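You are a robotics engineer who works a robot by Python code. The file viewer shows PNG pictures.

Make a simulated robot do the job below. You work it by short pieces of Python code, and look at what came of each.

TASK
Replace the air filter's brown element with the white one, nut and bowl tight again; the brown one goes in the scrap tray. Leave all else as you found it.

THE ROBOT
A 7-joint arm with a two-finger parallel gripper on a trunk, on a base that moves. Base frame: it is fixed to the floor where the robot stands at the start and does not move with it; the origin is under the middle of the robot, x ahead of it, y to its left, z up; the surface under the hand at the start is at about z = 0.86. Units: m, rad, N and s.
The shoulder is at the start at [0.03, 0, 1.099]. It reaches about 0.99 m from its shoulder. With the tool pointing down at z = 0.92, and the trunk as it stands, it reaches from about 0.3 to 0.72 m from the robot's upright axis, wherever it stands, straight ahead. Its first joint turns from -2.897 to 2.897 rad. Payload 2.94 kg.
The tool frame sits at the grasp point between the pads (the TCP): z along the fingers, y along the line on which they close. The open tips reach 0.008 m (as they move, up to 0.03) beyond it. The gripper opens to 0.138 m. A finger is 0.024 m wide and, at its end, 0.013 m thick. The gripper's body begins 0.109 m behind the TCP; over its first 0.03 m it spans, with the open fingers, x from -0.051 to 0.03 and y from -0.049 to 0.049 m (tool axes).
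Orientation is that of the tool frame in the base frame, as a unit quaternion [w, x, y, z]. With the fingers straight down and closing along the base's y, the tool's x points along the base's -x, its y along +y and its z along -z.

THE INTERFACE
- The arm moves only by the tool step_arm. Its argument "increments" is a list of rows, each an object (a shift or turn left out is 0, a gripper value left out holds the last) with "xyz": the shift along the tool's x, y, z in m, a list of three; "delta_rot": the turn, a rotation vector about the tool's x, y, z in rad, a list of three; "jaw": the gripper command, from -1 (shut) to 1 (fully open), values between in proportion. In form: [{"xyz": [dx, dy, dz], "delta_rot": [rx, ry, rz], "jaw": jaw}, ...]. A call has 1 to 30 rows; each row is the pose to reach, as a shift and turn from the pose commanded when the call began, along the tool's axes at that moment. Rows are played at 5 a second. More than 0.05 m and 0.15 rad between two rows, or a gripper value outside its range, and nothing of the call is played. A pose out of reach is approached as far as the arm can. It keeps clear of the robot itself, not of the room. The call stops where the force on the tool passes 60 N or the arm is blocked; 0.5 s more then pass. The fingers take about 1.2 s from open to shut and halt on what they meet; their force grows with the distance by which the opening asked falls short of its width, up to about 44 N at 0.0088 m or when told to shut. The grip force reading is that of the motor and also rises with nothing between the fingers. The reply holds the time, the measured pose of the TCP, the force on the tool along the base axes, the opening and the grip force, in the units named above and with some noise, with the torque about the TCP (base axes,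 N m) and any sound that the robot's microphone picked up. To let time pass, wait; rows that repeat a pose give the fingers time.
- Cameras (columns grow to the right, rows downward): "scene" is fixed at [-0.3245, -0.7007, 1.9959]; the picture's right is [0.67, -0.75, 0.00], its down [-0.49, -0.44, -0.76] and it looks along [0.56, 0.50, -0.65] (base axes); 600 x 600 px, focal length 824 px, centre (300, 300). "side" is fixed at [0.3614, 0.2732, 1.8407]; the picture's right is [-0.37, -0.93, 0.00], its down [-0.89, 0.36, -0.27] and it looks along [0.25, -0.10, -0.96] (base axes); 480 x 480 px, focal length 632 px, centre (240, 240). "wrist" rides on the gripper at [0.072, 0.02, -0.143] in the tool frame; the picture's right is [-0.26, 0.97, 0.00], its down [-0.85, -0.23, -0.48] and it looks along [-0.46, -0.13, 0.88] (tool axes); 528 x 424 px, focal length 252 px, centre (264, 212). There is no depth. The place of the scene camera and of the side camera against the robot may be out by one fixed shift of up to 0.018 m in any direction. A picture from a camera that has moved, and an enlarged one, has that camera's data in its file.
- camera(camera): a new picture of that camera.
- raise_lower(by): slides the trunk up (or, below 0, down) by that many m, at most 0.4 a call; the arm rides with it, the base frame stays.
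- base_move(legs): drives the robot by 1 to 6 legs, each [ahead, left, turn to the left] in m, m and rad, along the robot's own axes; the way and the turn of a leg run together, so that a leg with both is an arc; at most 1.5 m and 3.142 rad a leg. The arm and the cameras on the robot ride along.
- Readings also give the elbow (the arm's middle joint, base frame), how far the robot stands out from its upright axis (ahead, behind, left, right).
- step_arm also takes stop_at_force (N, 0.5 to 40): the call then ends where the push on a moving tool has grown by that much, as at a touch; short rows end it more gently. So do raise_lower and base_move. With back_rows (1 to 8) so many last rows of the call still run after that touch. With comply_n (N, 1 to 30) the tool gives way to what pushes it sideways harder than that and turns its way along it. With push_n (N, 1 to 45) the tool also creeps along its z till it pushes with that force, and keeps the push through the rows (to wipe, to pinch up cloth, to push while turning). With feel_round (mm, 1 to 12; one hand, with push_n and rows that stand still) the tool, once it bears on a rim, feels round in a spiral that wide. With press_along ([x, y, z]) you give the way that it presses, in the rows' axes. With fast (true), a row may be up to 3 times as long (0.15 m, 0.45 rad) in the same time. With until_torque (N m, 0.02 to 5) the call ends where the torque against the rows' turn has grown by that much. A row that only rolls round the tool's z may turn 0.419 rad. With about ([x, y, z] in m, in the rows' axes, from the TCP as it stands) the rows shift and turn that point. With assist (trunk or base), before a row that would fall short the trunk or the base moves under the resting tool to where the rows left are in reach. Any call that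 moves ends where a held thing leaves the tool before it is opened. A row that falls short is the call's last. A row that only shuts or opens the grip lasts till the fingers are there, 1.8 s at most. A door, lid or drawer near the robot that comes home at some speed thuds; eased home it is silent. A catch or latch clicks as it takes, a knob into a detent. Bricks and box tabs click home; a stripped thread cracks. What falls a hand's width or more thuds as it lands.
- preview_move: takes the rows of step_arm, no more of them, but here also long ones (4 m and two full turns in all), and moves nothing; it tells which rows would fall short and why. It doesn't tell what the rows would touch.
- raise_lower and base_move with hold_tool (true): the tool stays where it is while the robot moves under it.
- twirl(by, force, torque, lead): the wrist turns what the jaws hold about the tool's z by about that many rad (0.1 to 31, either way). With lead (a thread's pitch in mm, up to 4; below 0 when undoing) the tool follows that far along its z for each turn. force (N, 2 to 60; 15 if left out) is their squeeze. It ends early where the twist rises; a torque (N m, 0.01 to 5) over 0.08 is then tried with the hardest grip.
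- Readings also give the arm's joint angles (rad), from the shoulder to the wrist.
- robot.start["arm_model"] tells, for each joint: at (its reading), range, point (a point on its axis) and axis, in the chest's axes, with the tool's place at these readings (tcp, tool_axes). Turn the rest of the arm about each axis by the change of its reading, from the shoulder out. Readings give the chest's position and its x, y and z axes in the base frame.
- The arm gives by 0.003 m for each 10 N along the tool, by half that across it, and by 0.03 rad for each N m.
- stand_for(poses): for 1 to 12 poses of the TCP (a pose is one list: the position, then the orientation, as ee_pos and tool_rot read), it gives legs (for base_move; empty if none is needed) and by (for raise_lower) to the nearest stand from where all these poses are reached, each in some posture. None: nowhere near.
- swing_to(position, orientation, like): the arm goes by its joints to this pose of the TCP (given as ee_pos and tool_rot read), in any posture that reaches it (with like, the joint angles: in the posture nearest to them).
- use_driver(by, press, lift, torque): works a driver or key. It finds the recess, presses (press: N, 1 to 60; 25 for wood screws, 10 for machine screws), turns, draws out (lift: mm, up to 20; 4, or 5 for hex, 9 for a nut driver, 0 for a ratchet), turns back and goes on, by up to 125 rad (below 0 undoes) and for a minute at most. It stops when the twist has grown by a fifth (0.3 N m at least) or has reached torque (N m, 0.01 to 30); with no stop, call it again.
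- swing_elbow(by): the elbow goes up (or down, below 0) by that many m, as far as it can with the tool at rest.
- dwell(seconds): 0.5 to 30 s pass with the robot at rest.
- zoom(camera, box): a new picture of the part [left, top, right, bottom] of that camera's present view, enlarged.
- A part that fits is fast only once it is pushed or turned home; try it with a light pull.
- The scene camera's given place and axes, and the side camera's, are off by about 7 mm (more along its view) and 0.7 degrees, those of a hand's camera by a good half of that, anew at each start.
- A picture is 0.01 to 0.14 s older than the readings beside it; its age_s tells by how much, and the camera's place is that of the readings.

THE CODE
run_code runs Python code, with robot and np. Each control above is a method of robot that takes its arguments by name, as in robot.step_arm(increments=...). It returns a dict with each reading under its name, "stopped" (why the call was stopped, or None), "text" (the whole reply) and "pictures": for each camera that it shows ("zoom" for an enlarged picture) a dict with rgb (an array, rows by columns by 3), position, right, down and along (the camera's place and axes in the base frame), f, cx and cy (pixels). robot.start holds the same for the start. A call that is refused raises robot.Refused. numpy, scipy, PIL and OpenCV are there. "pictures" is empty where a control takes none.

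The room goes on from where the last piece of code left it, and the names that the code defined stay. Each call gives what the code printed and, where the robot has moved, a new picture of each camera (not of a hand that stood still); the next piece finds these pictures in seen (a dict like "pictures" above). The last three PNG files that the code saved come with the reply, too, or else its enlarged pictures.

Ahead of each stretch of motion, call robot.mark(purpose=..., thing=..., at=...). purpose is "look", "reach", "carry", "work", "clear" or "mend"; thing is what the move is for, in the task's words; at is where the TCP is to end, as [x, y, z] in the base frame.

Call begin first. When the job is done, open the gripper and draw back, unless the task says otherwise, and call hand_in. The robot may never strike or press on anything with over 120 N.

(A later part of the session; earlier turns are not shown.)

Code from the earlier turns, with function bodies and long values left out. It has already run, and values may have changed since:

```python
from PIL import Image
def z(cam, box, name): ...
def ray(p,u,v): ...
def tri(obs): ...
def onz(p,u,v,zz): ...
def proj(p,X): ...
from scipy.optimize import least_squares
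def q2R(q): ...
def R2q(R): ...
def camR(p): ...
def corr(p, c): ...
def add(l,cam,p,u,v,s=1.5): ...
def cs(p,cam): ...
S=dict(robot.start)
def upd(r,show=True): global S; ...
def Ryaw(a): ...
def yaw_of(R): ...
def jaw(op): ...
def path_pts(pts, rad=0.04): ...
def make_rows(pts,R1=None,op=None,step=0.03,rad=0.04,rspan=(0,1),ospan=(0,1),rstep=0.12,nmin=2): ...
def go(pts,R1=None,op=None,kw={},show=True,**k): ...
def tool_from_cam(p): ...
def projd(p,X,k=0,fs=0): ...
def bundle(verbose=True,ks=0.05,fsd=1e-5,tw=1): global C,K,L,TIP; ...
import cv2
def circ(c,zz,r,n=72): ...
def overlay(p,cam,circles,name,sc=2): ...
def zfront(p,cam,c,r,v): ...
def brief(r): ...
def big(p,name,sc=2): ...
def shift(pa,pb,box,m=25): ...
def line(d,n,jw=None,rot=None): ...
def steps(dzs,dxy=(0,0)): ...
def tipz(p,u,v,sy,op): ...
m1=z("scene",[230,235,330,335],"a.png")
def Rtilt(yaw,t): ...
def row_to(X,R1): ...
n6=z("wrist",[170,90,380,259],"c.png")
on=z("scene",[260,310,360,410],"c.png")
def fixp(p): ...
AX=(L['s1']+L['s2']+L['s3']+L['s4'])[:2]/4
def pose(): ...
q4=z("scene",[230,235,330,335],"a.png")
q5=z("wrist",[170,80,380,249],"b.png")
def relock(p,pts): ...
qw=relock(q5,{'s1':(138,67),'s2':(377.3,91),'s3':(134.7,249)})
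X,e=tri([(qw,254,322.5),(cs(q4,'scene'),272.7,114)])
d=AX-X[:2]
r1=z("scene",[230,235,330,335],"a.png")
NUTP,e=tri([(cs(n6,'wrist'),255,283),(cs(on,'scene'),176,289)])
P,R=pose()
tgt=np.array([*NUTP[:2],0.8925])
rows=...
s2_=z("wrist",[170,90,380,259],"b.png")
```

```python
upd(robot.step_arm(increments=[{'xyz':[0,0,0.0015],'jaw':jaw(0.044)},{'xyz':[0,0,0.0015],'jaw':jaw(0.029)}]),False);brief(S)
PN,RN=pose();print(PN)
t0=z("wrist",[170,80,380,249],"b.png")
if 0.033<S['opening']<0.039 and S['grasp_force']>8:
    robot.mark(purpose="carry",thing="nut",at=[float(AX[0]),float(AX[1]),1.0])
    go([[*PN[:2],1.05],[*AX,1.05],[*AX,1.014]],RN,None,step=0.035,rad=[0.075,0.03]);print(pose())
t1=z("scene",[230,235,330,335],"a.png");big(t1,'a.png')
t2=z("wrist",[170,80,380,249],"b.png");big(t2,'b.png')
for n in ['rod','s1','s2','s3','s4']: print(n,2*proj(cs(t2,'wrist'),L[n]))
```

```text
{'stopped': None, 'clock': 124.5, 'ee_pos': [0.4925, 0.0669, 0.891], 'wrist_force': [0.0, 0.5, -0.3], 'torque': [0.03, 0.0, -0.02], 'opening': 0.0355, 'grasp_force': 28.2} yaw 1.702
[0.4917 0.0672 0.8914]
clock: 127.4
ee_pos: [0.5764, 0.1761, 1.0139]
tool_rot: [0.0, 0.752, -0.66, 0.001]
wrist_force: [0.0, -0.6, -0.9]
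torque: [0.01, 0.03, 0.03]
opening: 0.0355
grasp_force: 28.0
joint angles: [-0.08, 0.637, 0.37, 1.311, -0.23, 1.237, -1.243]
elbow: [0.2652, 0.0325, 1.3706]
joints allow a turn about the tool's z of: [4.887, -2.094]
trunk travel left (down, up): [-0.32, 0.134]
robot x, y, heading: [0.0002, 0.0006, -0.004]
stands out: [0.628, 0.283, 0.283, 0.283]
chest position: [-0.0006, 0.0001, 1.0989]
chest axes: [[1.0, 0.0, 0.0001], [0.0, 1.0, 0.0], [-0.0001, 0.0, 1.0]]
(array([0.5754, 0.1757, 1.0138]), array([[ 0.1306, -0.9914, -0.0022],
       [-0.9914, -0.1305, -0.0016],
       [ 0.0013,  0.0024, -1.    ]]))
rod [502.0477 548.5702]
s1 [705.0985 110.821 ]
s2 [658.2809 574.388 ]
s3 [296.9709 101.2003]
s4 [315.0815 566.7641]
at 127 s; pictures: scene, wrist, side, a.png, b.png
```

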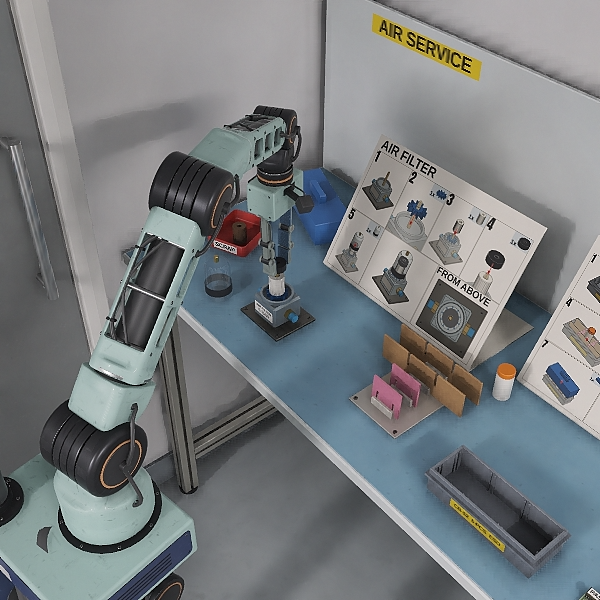

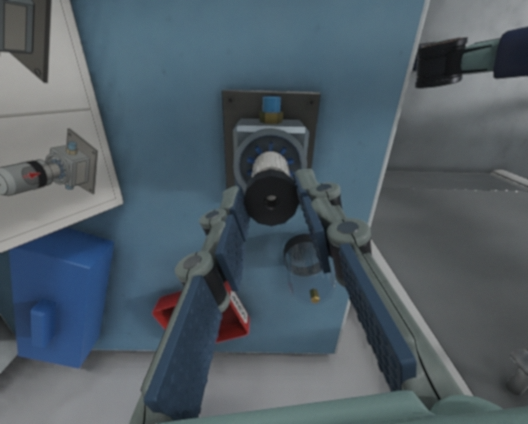

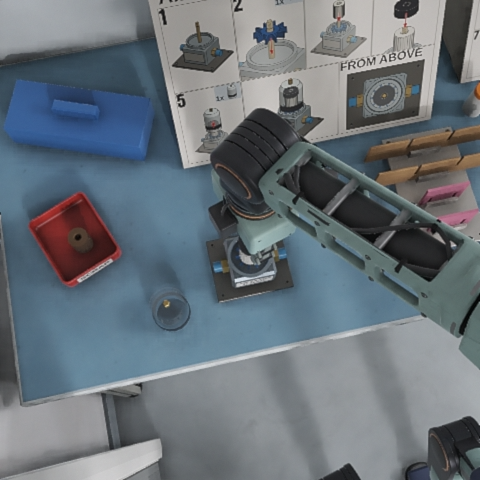

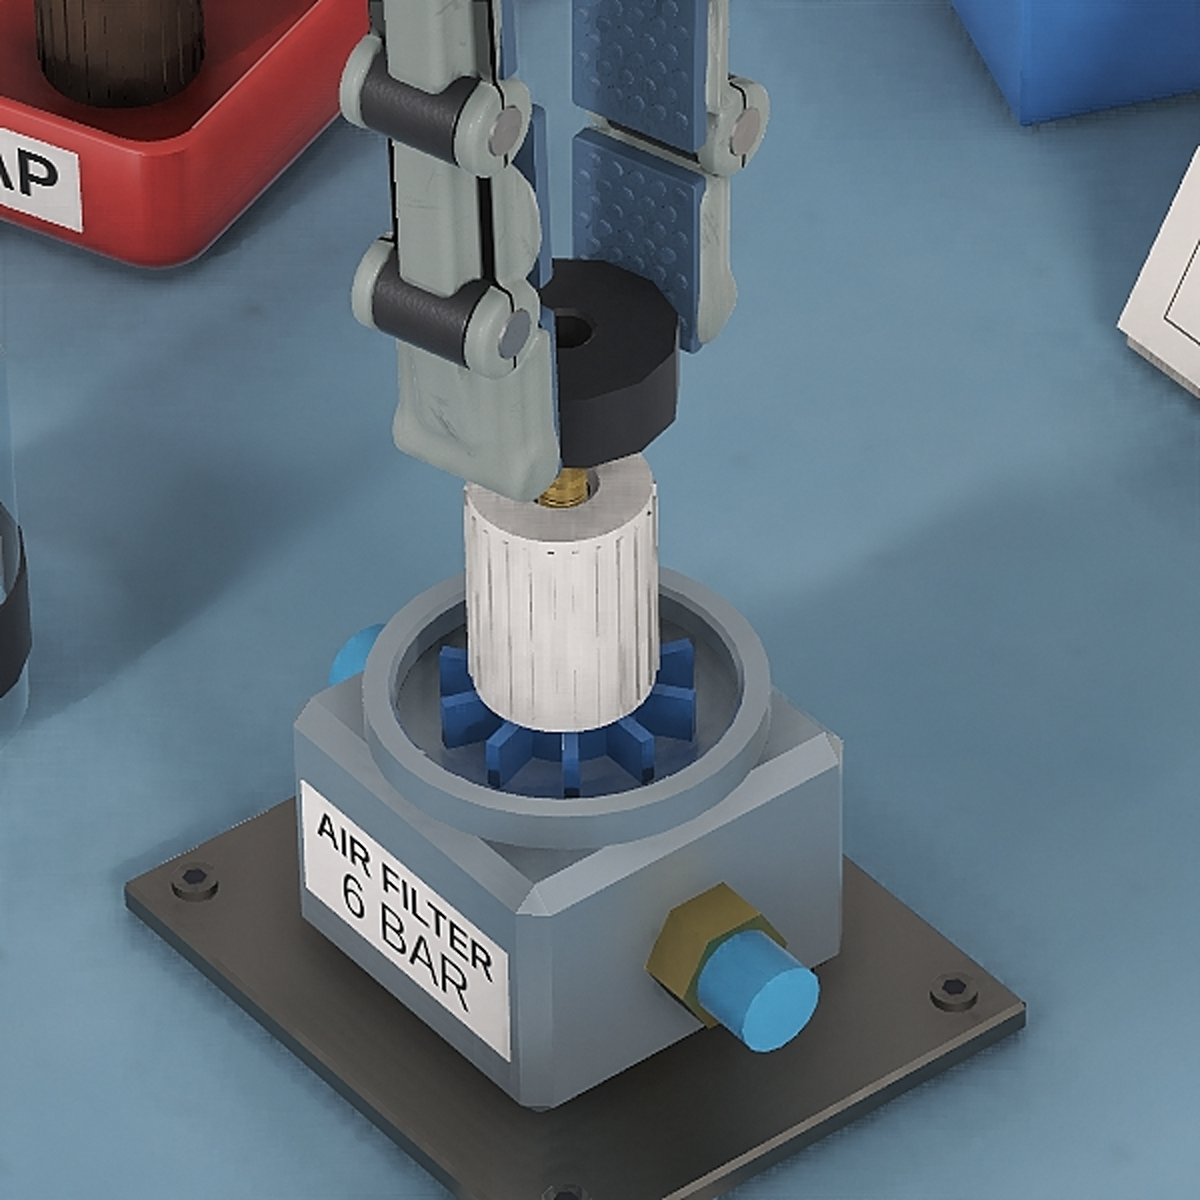

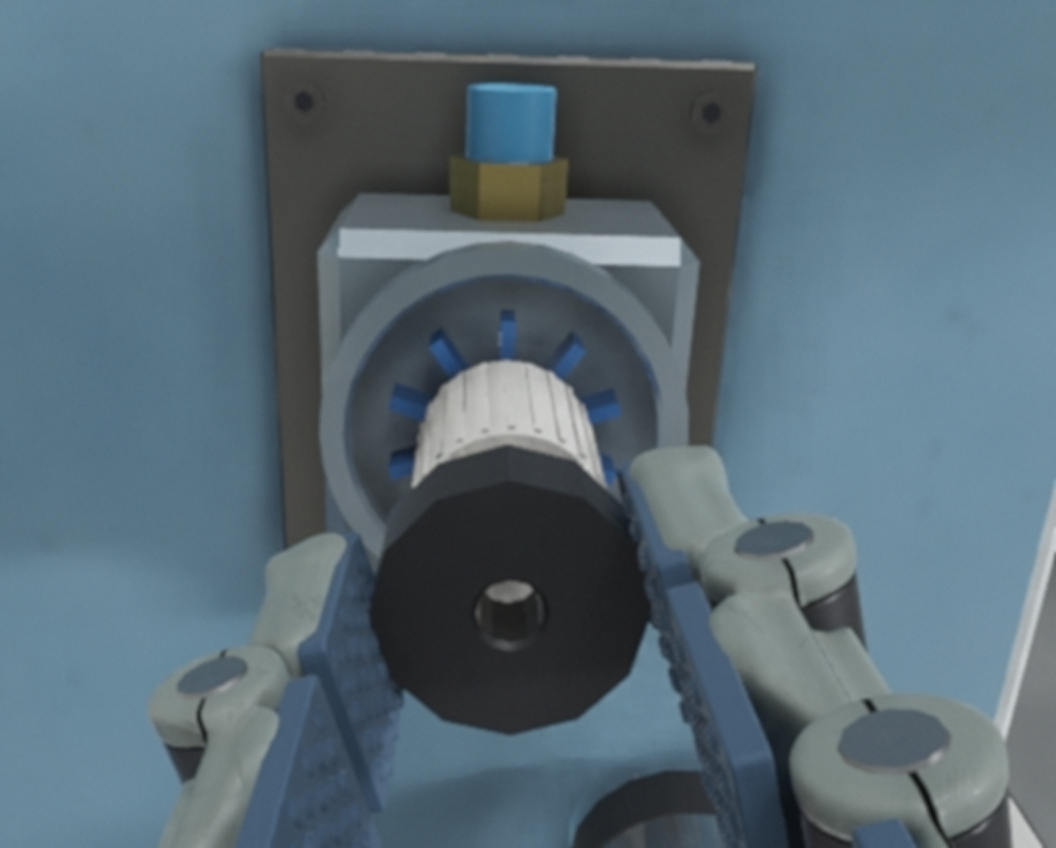

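```python
qw=relock(t2,{'s1':(355.7,56),'s3':(151.8,50.8)})
X,e=tri([(qw,255.5,307.5),(cs(t1,'scene'),282.5,164)]);print(X,e,'offset to axis',AX-X[:2])
d=AX-X[:2]
if np.linalg.norm(d)<0.003:
    upd(robot.step_arm(increments=steps([.001,.004,.007,.009,.011,.013,.015,.017,.019,.021,.023],d),stop_at_force=5));print(pose())
t3=z("scene",[230,235,330,335],"a.png");big(t3,'a.png');print(shift(t1,t3,(282,135,345,215),45))
t4=z("wrist",[170,80,380,249],"b.png");print(shift(t2,t4,(200,240,310,365)))
```

```text
relock [ 0.0012 -0.0003  0.    ] 1.1784945356896346
[0.5765 0.1755 0.9989] [np.float64(0.00023893830961255042), np.float64(0.0002389383096125831)] offset to axis [-0.0003  0.001 ]
clock: 129.8
ee_pos: [0.5765, 0.1766, 0.9997]
tool_rot: [0.0, 0.752, -0.66, 0.001]
wrist_force: [-0.3, -0.9, 0.8]
torque: [-0.03, -0.03, -0.02]
opening: 0.0355
grasp_force: 27.6
joint angles: [-0.082, 0.648, 0.367, 1.333, -0.236, 1.203, -1.236]
elbow: [0.2694, 0.0302, 1.3699]
joints allow a turn about the tool's z of: [4.887, -2.094]
trunk travel left (down, up): [-0.319, 0.134]
robot x, y, heading: [0.0002, 0.0006, -0.004]
stands out: [0.628, 0.283, 0.283, 0.283]
chest position: [-0.0005, 0.0001, 1.0988]
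chest axes: [[1.0, 0.0, 0.0], [0.0, 1.0, 0.0], [0.0, 0.0, 1.0]]
stopped in row 10: the force on the tool changed by as much as was asked; the commanded pose now lies on the row's line, as far along as the tool got
(array([0.5762, 0.1765, 0.9999]), array([[ 0.1304, -0.9915, -0.0023],
       [-0.9915, -0.1304, -0.0025],
       [ 0.0022,  0.0026, -1.    ]]))
(-2.25, 34.75, 0.9889177680015564)
(-0.25, 0.0, 0.9059349894523621)
at 130 s; pictures: scene, wrist, side, a.png, b.png
```

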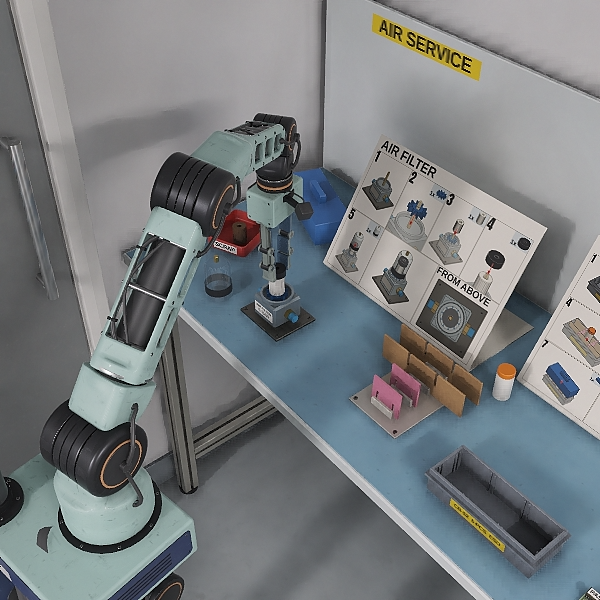

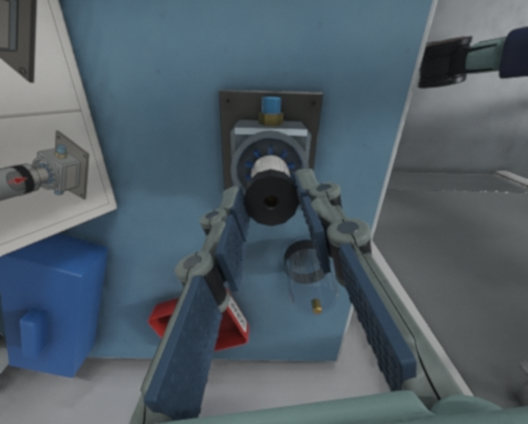

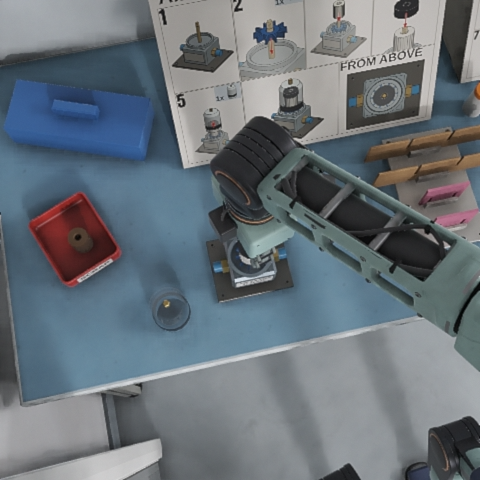

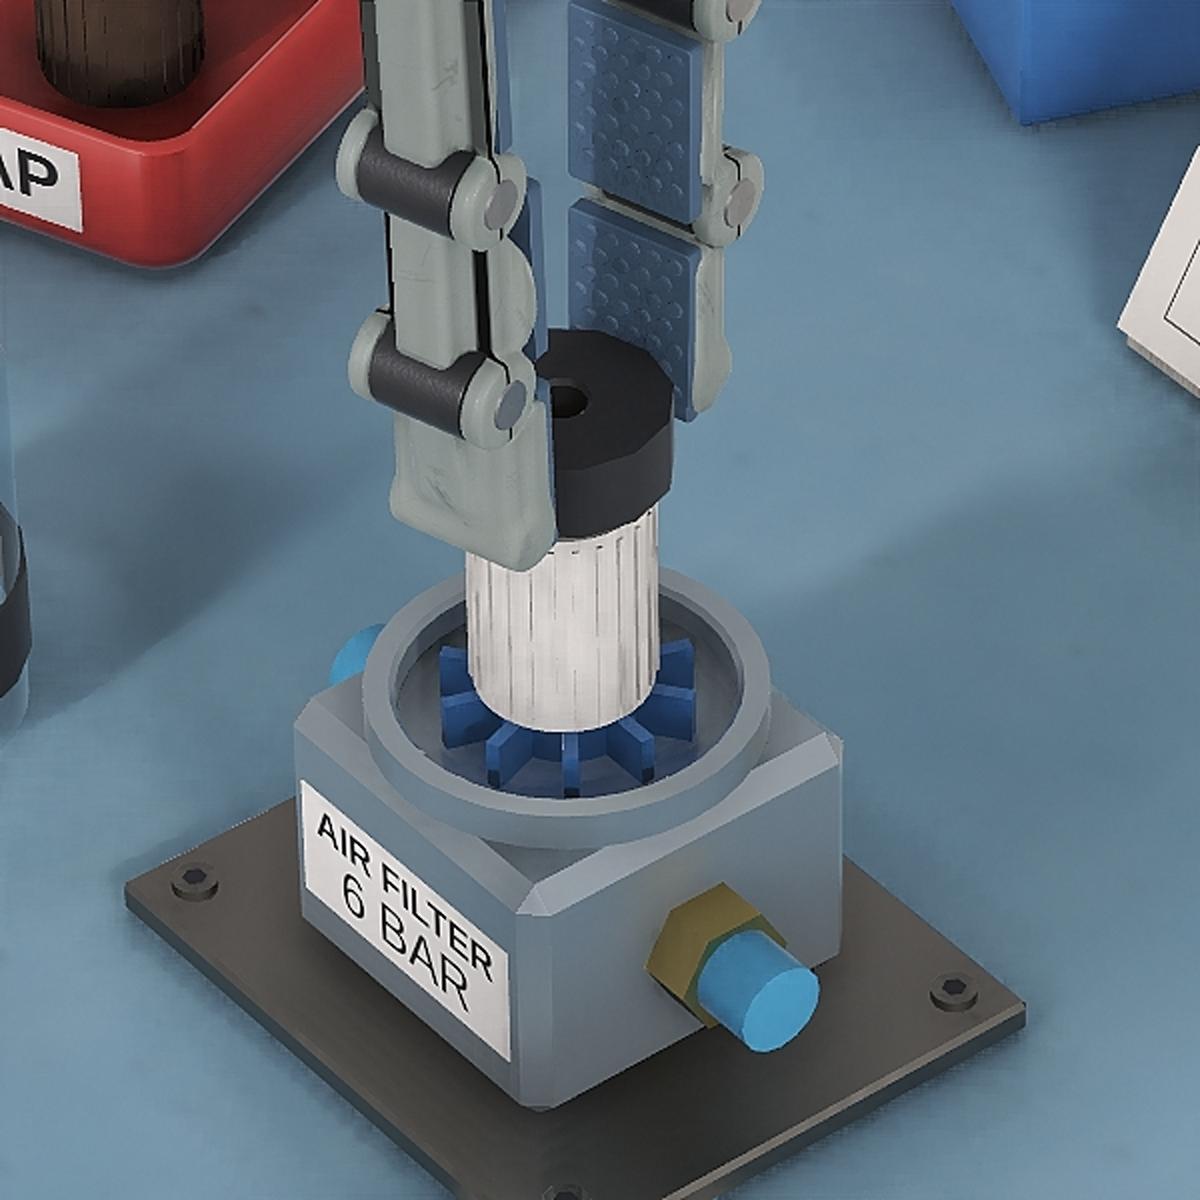

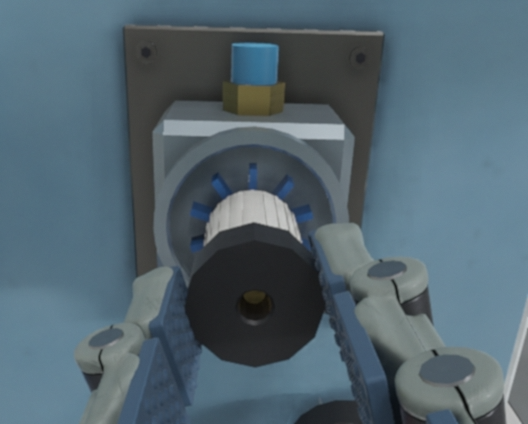

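```python
robot.mark(purpose="work",thing="nut",at=[float(AX[0]),float(AX[1]),0.996])
ang=np.cumsum([0.15,0.3]+[0.38]*9+[0.32])
upd(robot.step_arm(increments=[{'delta_rot':[0,0,float(a)]} for a in ang],push_n=5,until_torque=0.2));print(pose())
t5=z("scene",[230,235,330,335],"a.png");big(t5,'a.png')
t6=z("wrist",[170,80,380,249],"b.png");print(shift(t2,t6,(200,240,310,365)))
```

```text
clock: 132.8
ee_pos: [0.5771, 0.1765, 0.9989]
tool_rot: [-0.001, 0.948, 0.319, 0.002]
wrist_force: [1.4, -0.2, 3.1]
torque: [0.03, 0.04, 0.04]
opening: 0.0355
grasp_force: 27.5
joint angles: [-0.627, 0.67, -0.508, 1.339, 0.332, 1.213, 2.587]
elbow: [0.2414, 0.1302, 1.3597]
joints allow a turn about the tool's z of: [0.698, -6.283]
trunk travel left (down, up): [-0.319, 0.134]
robot x, y, heading: [0.0002, 0.0006, -0.004]
stands out: [0.668, 0.283, 0.283, 0.283]
chest position: [-0.0006, -0.0001, 1.0989]
chest axes: [[1.0, -0.0001, 0.0002], [0.0001, 1.0, 0.0002], [-0.0002, -0.0002, 1.0]]
(array([0.5763, 0.1767, 0.9987]), array([[ 0.7948,  0.6068,  0.0022],
       [ 0.6068, -0.7948,  0.0018],
       [ 0.0028, -0.0001, -1.    ]]))
(0.0, -0.25, 0.7958773970603943)
at 133 s; pictures: scene, wrist, side, a.png, b.png
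```

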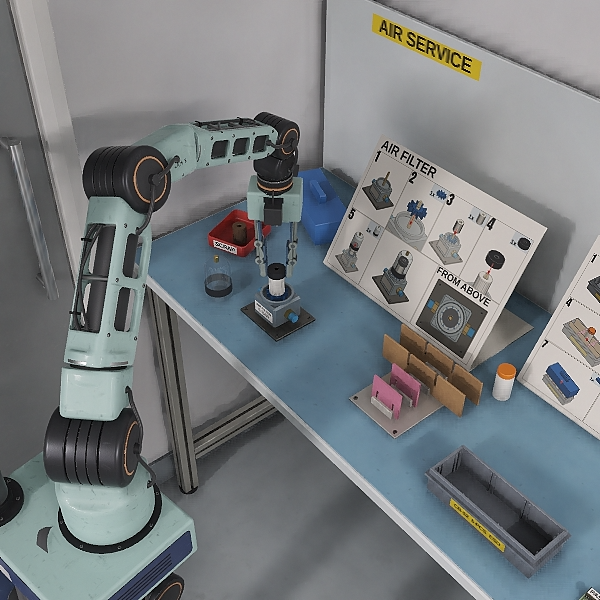

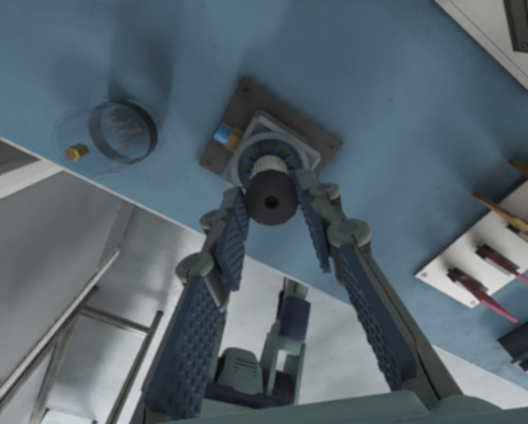

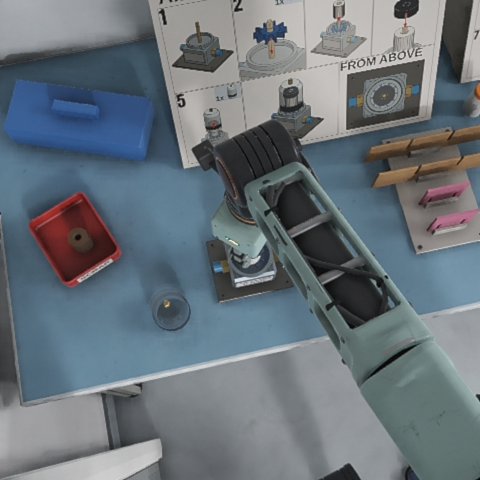

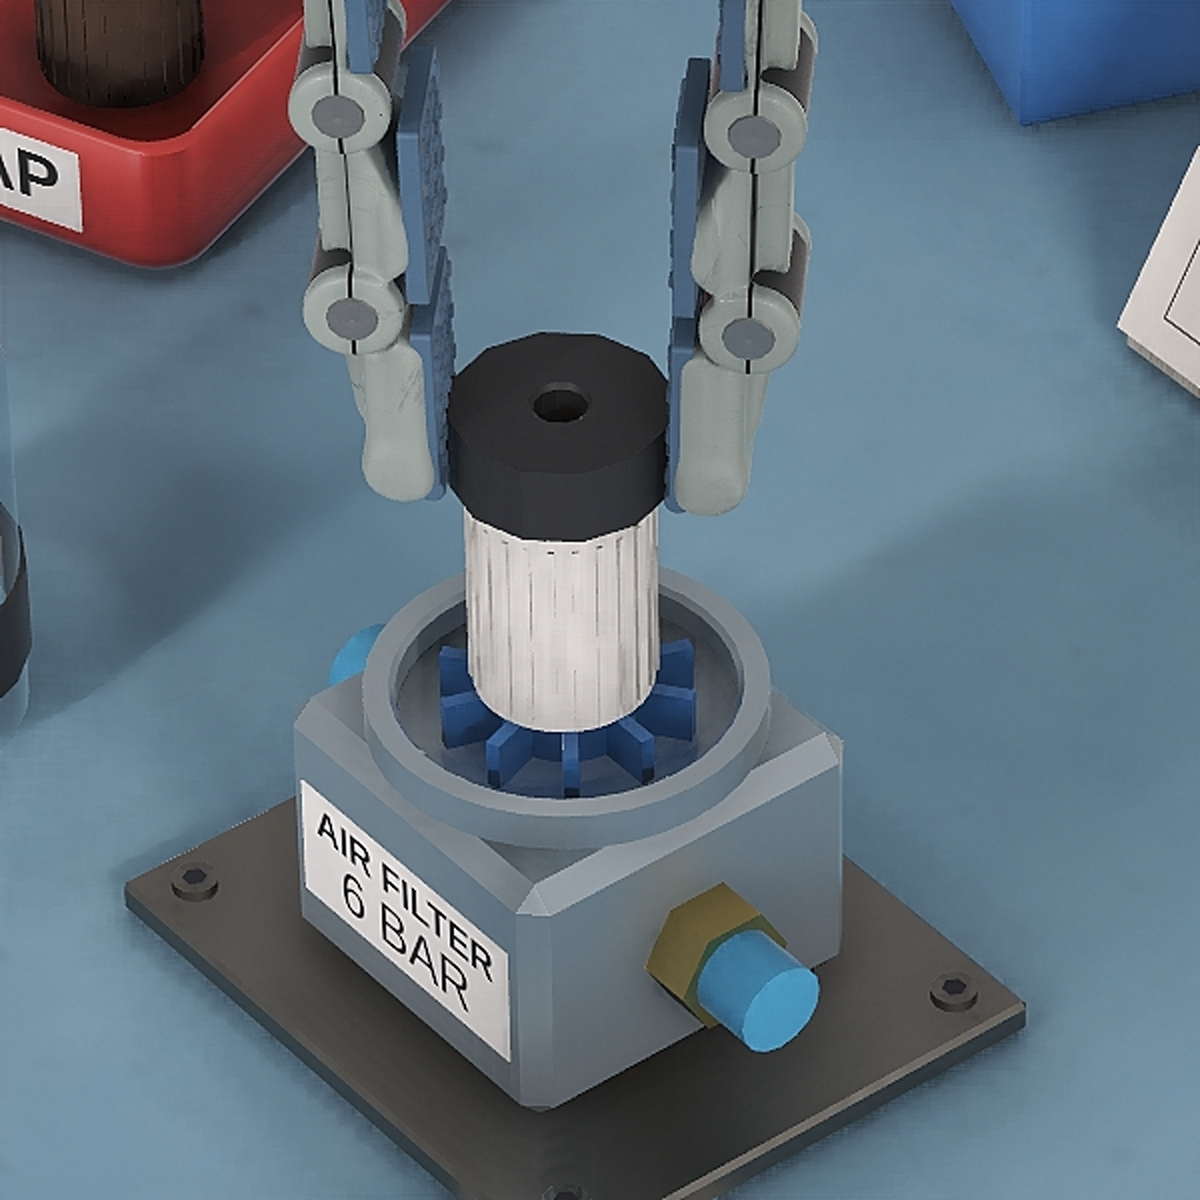

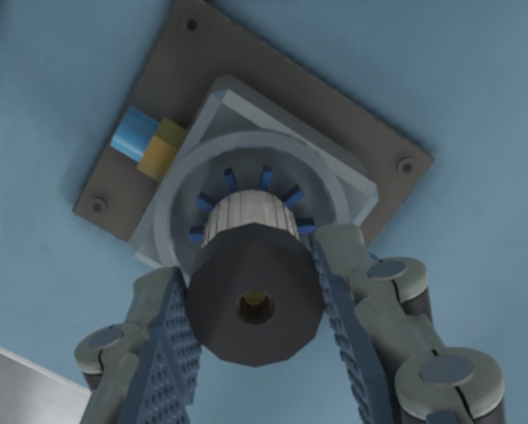

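```python
r=upd(robot.twirl(by=12.566,force=20,torque=0.08,lead=1.25));print(pose(),yaw_of(pose()[1]))
t7=z("scene",[230,235,330,335],"a.png");big(t7,'a.png');print(shift(m1,t7,(255,190,310,225)))
t8=z("wrist",[170,80,380,249],"b.png");print(shift(t2,t8,(200,240,310,365)))
```

```text
clock: 162.4
ee_pos: [0.5754, 0.1761, 0.9963]
tool_rot: [-0.001, 0.948, 0.317, 0.0]
wrist_force: [0.1, -0.3, -0.7]
mean force: [0.31, 0.1, -0.11]
torque: [0.01, 0.0, 0.0]
opening: 0.0537
grasp_force: 0.0
joint angles: [-0.611, 0.67, -0.482, 1.339, 0.318, 1.21, 2.602]
elbow: [0.2406, 0.1279, 1.3619]
trunk travel left (down, up): [-0.319, 0.134]
robot x, y, heading: [0.0002, 0.0006, -0.004]
stands out: [0.669, 0.283, 0.283, 0.283]
chest position: [-0.0005, 0.0001, 1.0989]
chest axes: [[1.0, 0.0, 0.0], [0.0, 1.0, 0.0], [0.0, 0.0, 1.0]]
fingers rolled: 12.566
strokes: 5
(array([0.5762, 0.1766, 0.9967]), array([[ 0.7984,  0.6022,  0.0002],
       [ 0.6022, -0.7984,  0.0018],
       [ 0.0012, -0.0013, -1.    ]])) -2.4953799197084763
(0.0, -1.0, 0.9630058407783508)
(0.25, -1.0, 0.7824918627738953)
at 162 s; pictures: scene, wrist, side, a.png, b.png
```

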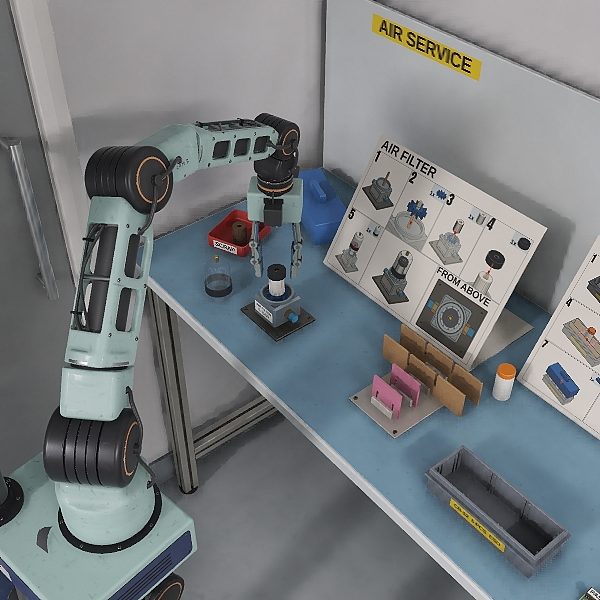

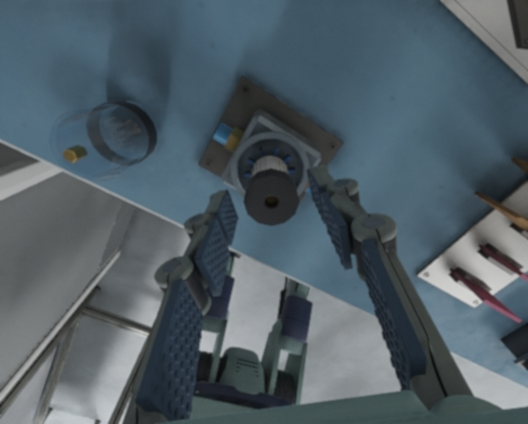

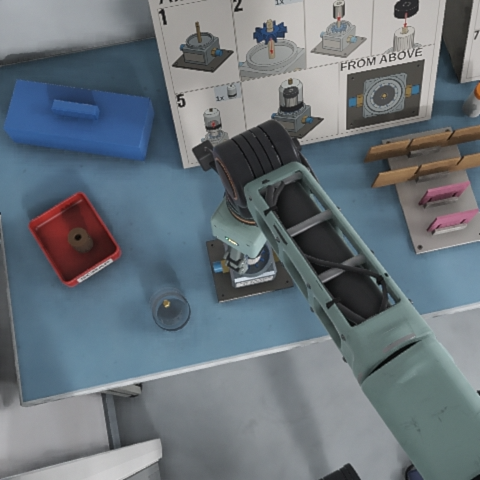

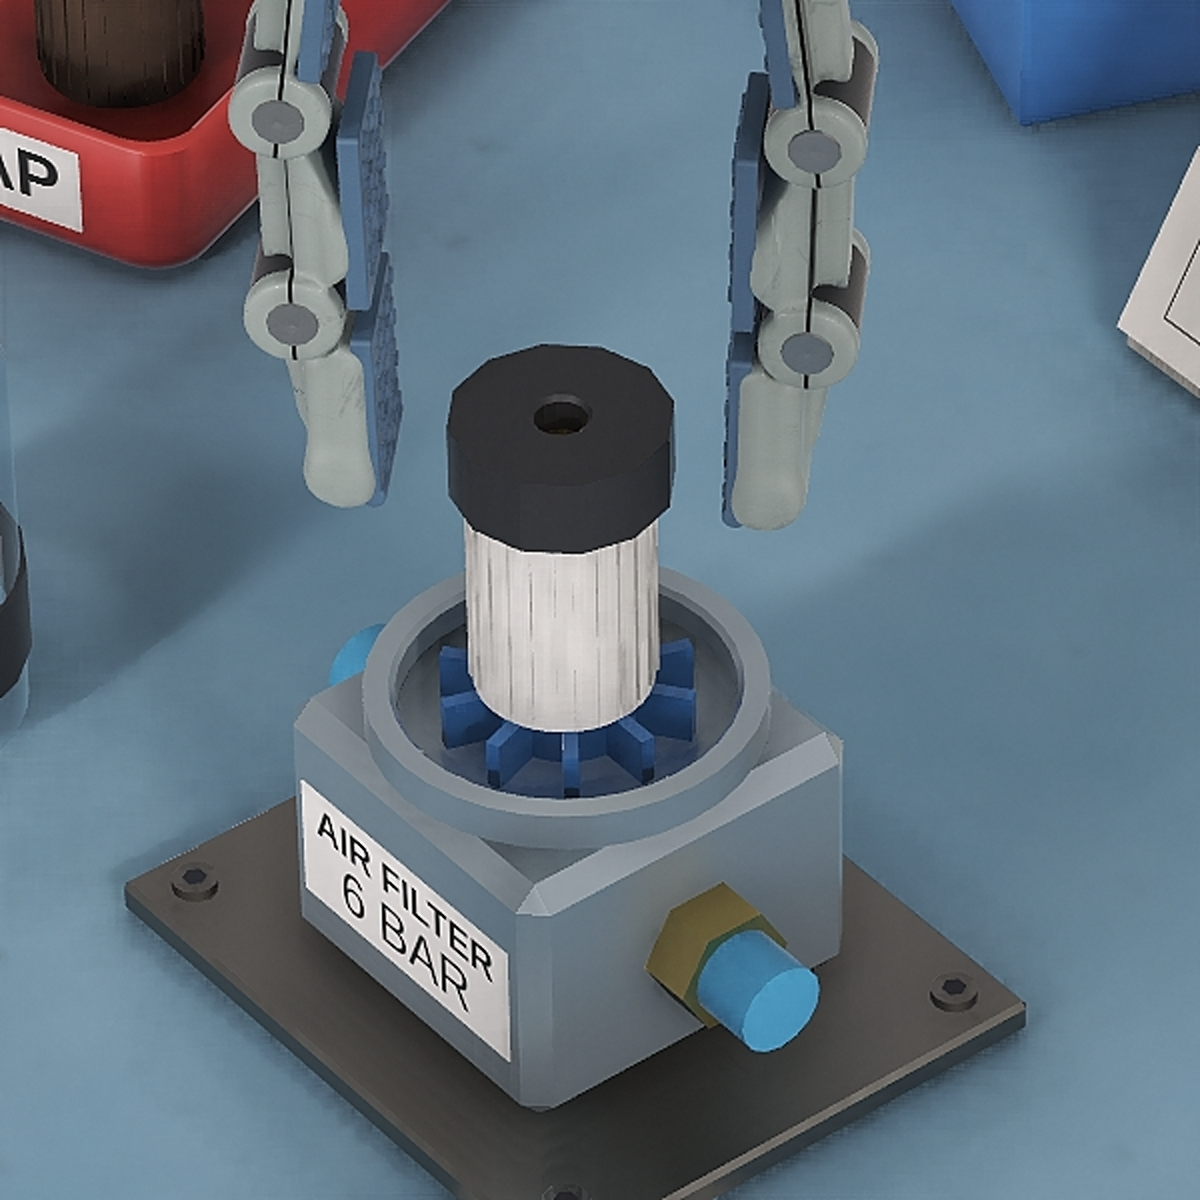

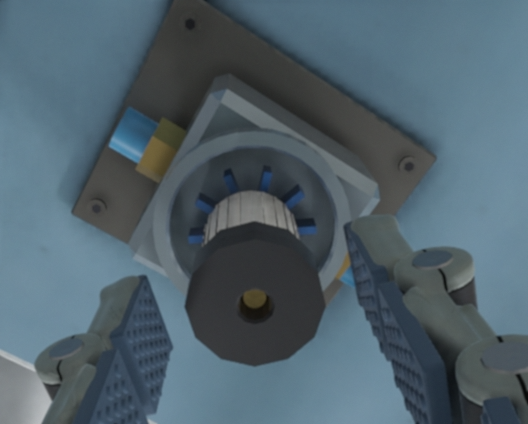

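```python
def roll_rows(total,n,jw=None):
    t=np.arange(1,n+1)/n;u=0.6*t+0.4*(0.5-0.5*np.cos(np.pi*t))
    return [dict({'delta_rot':[0,0,float(total*a)]},**({} if jw is None else {'jaw':jw})) for a in u]
rows=roll_rows(-np.pi+0.001,10,jaw(0.047))
upd(robot.step_arm(increments=rows),False);brief(S)
P,R=pose();d=R.T@np.array([*(AX-P[:2]),0.9955-P[2]]);print(d)
upd(robot.step_arm(increments=[{'xyz':d.tolist(),'jaw':jaw(0.040)},{'xyz':d.tolist(),'jaw':jaw(0.0295)}]),False);brief(S)
ang=np.cumsum([0.15,0.25,0.25,0.25,0.25,0.15,0.1]+[0.04]*23)
upd(robot.step_arm(increments=[{'delta_rot':[0,0,float(a)]} for a in ang],until_torque=0.15));brief(S)
u1=z("scene",[230,235,330,335],"a.png");print(shift(m1,u1,(255,190,310,225)))
u2=z("wrist",[170,80,380,249],"b.png");print(shift(t2,u2,(200,240,310,365)))
```

```text
{'stopped': None, 'clock': 164.8, 'ee_pos': [0.5753, 0.1758, 0.9958], 'wrist_force': [0.3, 0.3, -0.7], 'torque': [0.02, 0.02, 0.0], 'opening': 0.0466, 'grasp_force': 0.0} yaw 0.645
[-0.0017 -0.0008  0.0001]
{'stopped': None, 'clock': 165.7, 'ee_pos': [0.5758, 0.1762, 0.9958], 'wrist_force': [-4.4, 0.7, 0.8], 'torque': [-0.05, -0.05, -0.01], 'opening': 0.0354, 'grasp_force': 26.6} yaw 0.643
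clock: 172.8
ee_pos: [0.5772, 0.1752, 0.9955]
tool_rot: [0.0, 0.66, 0.752, 0.002]
wrist_force: [-0.3, 1.1, 0.3]
torque: [-0.06, 0.08, -0.08]
opening: 0.0354
grasp_force: 25.3
joint angles: [-0.476, 0.634, -0.26, 1.349, 0.169, 1.176, 1.639]
elbow: [0.2446, 0.1018, 1.3695]
joints allow a turn about the tool's z of: [1.745, -5.236]
trunk travel left (down, up): [-0.319, 0.134]
robot x, y, heading: [0.0003, 0.0006, -0.004]
stands out: [0.627, 0.283, 0.283, 0.283]
chest position: [-0.0005, 0.0001, 1.0989]
chest axes: [[1.0, -0.0001, 0.0001], [0.0001, 1.0, 0.0], [-0.0001, 0.0, 1.0]]
stopped in row 25: the torque grew by the amount asked; the commanded pose is now the measured one
{'stopped': 'stopped in row 25: the torque grew by the amount asked; the commanded pose is now the measured one', 'clock': 172.8, 'ee_pos': [0.5772, 0.1752, 0.9955], 'wrist_force': [-0.3, 1.1, 0.3], 'torque': [-0.06, 0.08, -0.08], 'opening': 0.0354, 'grasp_force': 25.3} yaw -1.441
(25.0, -25.0, 0.31371647119522095)
(-0.5, -1.0, 0.8366427421569824)
at 173 s; pictures: scene, wrist, side, a.png, b.png
```

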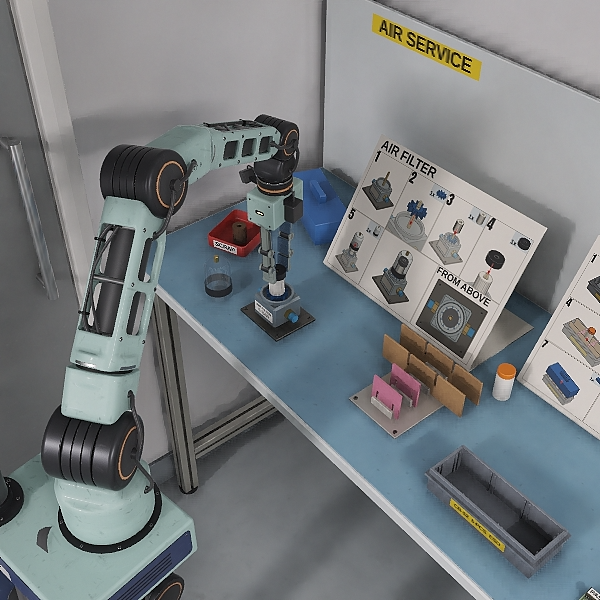

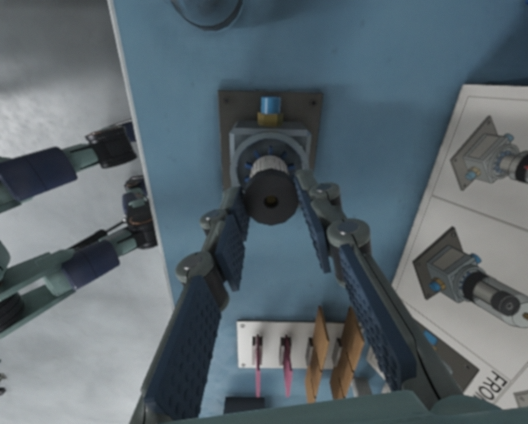

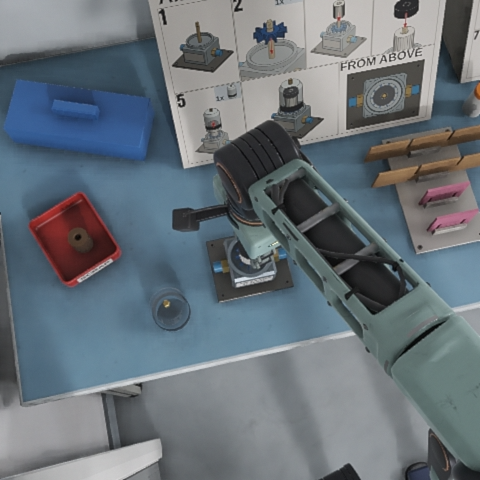

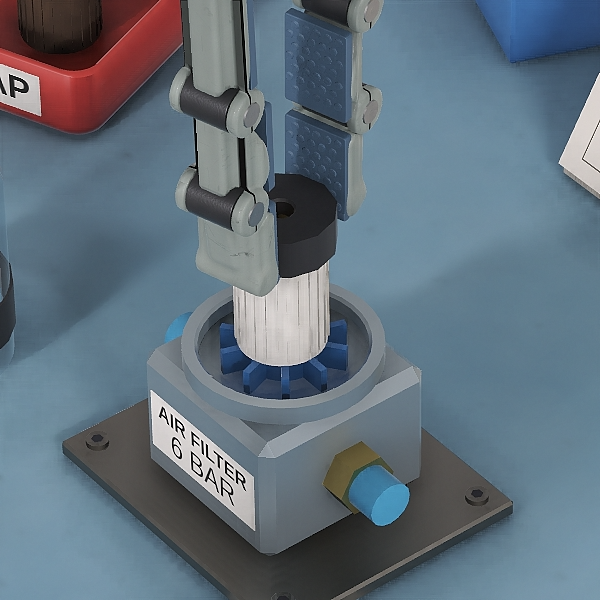

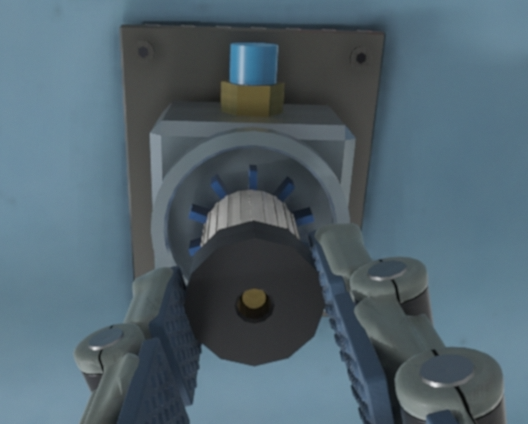

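```python
ang=np.cumsum([0.012]*20)
upd(robot.step_arm(increments=[{'delta_rot':[0,0,float(a)]} for a in ang],until_torque=0.5));brief(S)
u3=z("scene",[230,235,330,335],"a.png")
u4=z("wrist",[170,80,380,249],"b.png")
Image.fromarray(cv2.resize(np.hstack([p['rgb'][160:290,215:345] for p in (m1,u1,u3)]),None,fx=3,fy=3,interpolation=cv2.INTER_CUBIC)).save('a.png')
Image.fromarray(cv2.resize(np.hstack([p['rgb'][180:380,160:350] for p in (u2,u4)]),None,fx=3,fy=3,interpolation=cv2.INTER_CUBIC)).save('b.png')
```

```text
clock: 177.4
ee_pos: [0.577, 0.1752, 0.9954]
tool_rot: [0.002, 0.739, 0.674, 0.002]
wrist_force: [-1.5, -0.6, 1.4]
torque: [-0.06, -0.26, 0.38]
opening: 0.0354
grasp_force: 25.5
joint angles: [-0.508, 0.637, -0.309, 1.351, 0.197, 1.178, 1.845]
elbow: [0.2454, 0.1088, 1.3712]
joints allow a turn about the tool's z of: [1.571, -5.585]
trunk travel left (down, up): [-0.319, 0.134]
robot x, y, heading: [0.0002, 0.0006, -0.004]
stands out: [0.626, 0.283, 0.283, 0.283]
chest position: [-0.0005, 0.0001, 1.0989]
chest axes: [[1.0, 0.0, 0.0], [0.0, 1.0, 0.0], [0.0, 0.0, 1.0]]
{'stopped': None, 'clock': 177.4, 'ee_pos': [0.577, 0.1752, 0.9954], 'wrist_force': [-1.5, -0.6, 1.4], 'torque': [-0.06, -0.26, 0.38], 'opening': 0.0354, 'grasp_force': 25.5} yaw -1.663
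at 177 s; pictures: scene, wrist, side, a.png, b.png
```

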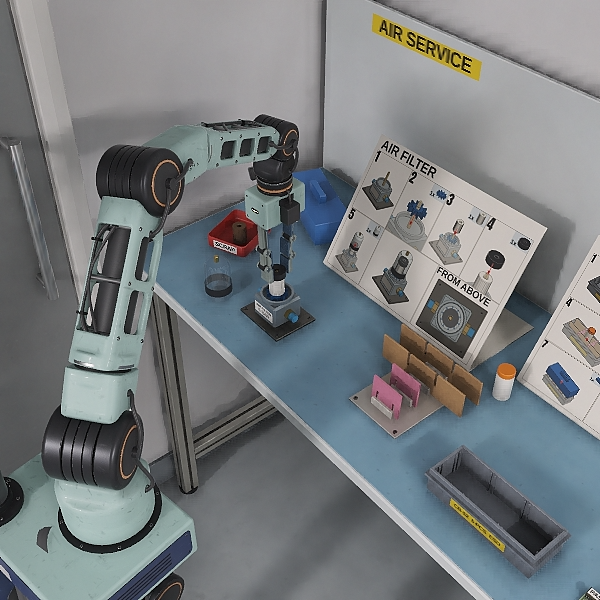

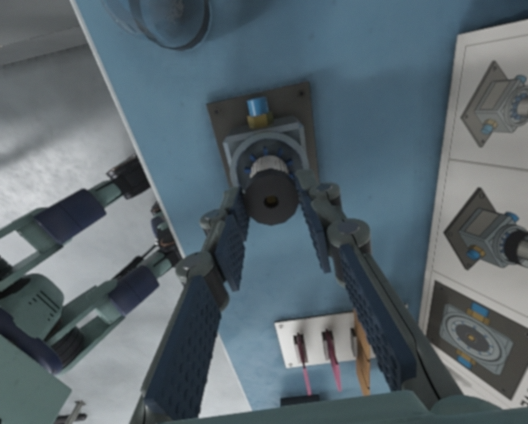

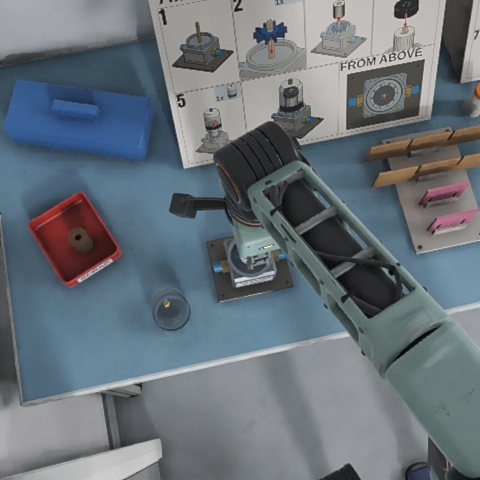

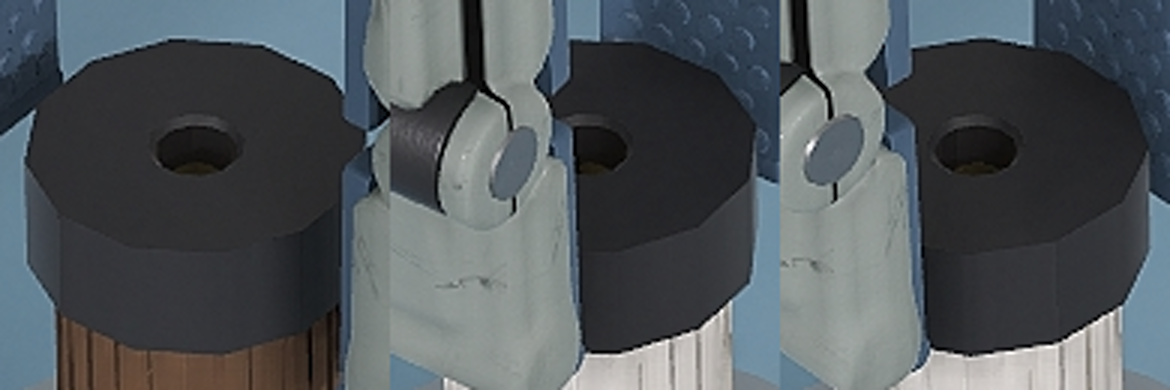

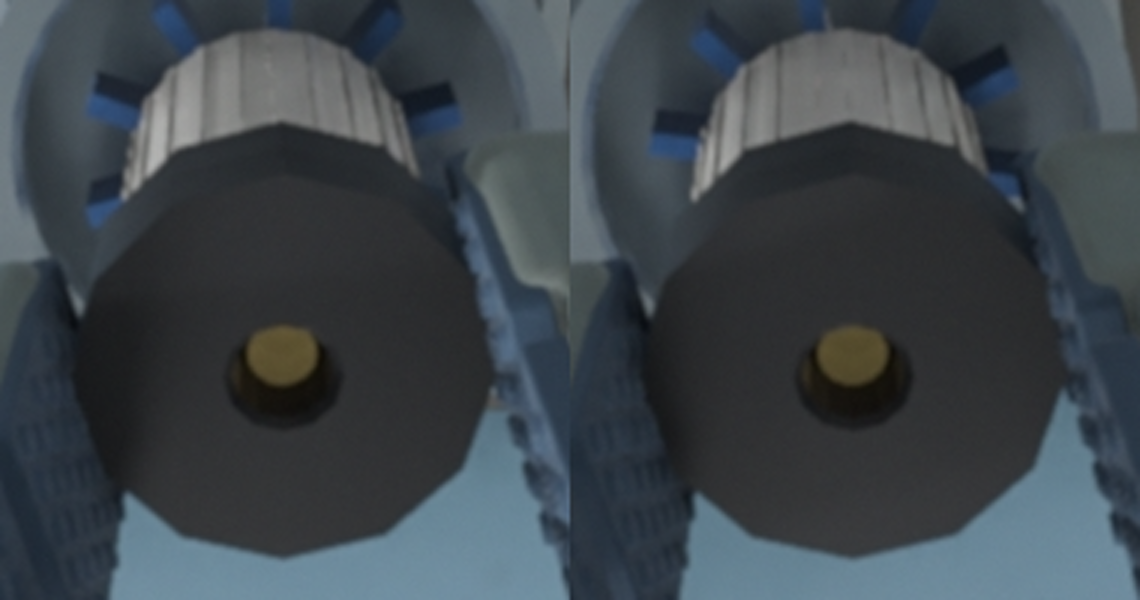

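```python
ang=np.cumsum([0.012]*8)
upd(robot.step_arm(increments=[{'delta_rot':[0,0,float(a)]} for a in ang],until_torque=0.16));brief(S)
u5=z("wrist",[170,80,380,249],"b.png")
Image.fromarray(cv2.resize(np.hstack([p['rgb'][180:380,160:350] for p in (u4,u5)]),None,fx=3,fy=3,interpolation=cv2.INTER_CUBIC)).save('b.png')
```

```text
clock: 179.9
ee_pos: [0.577, 0.1752, 0.9954]
tool_rot: [0.0, 0.768, 0.64, 0.002]
wrist_force: [-2.0, 1.7, -1.3]
torque: [0.12, 0.05, 0.48]
opening: 0.0354
grasp_force: 26.4
joint angles: [-0.518, 0.641, -0.326, 1.349, 0.211, 1.18, 1.925]
elbow: [0.2466, 0.1113, 1.3675]
joints allow a turn about the tool's z of: [1.396, -5.585]
trunk travel left (down, up): [-0.319, 0.134]
robot x, y, heading: [0.0002, 0.0006, -0.004]
stands out: [0.629, 0.283, 0.283, 0.283]
chest position: [-0.0006, 0.0002, 1.0989]
chest axes: [[1.0, 0.0, 0.0002], [0.0, 1.0, -0.0001], [-0.0002, 0.0001, 1.0]]
{'stopped': None, 'clock': 179.9, 'ee_pos': [0.577, 0.1752, 0.9954], 'wrist_force': [-2.0, 1.7, -1.3], 'torque': [0.12, 0.05, 0.48], 'opening': 0.0354, 'grasp_force': 26.4} yaw -1.752
at 180 s; pictures: scene, wrist, side, b.png
```

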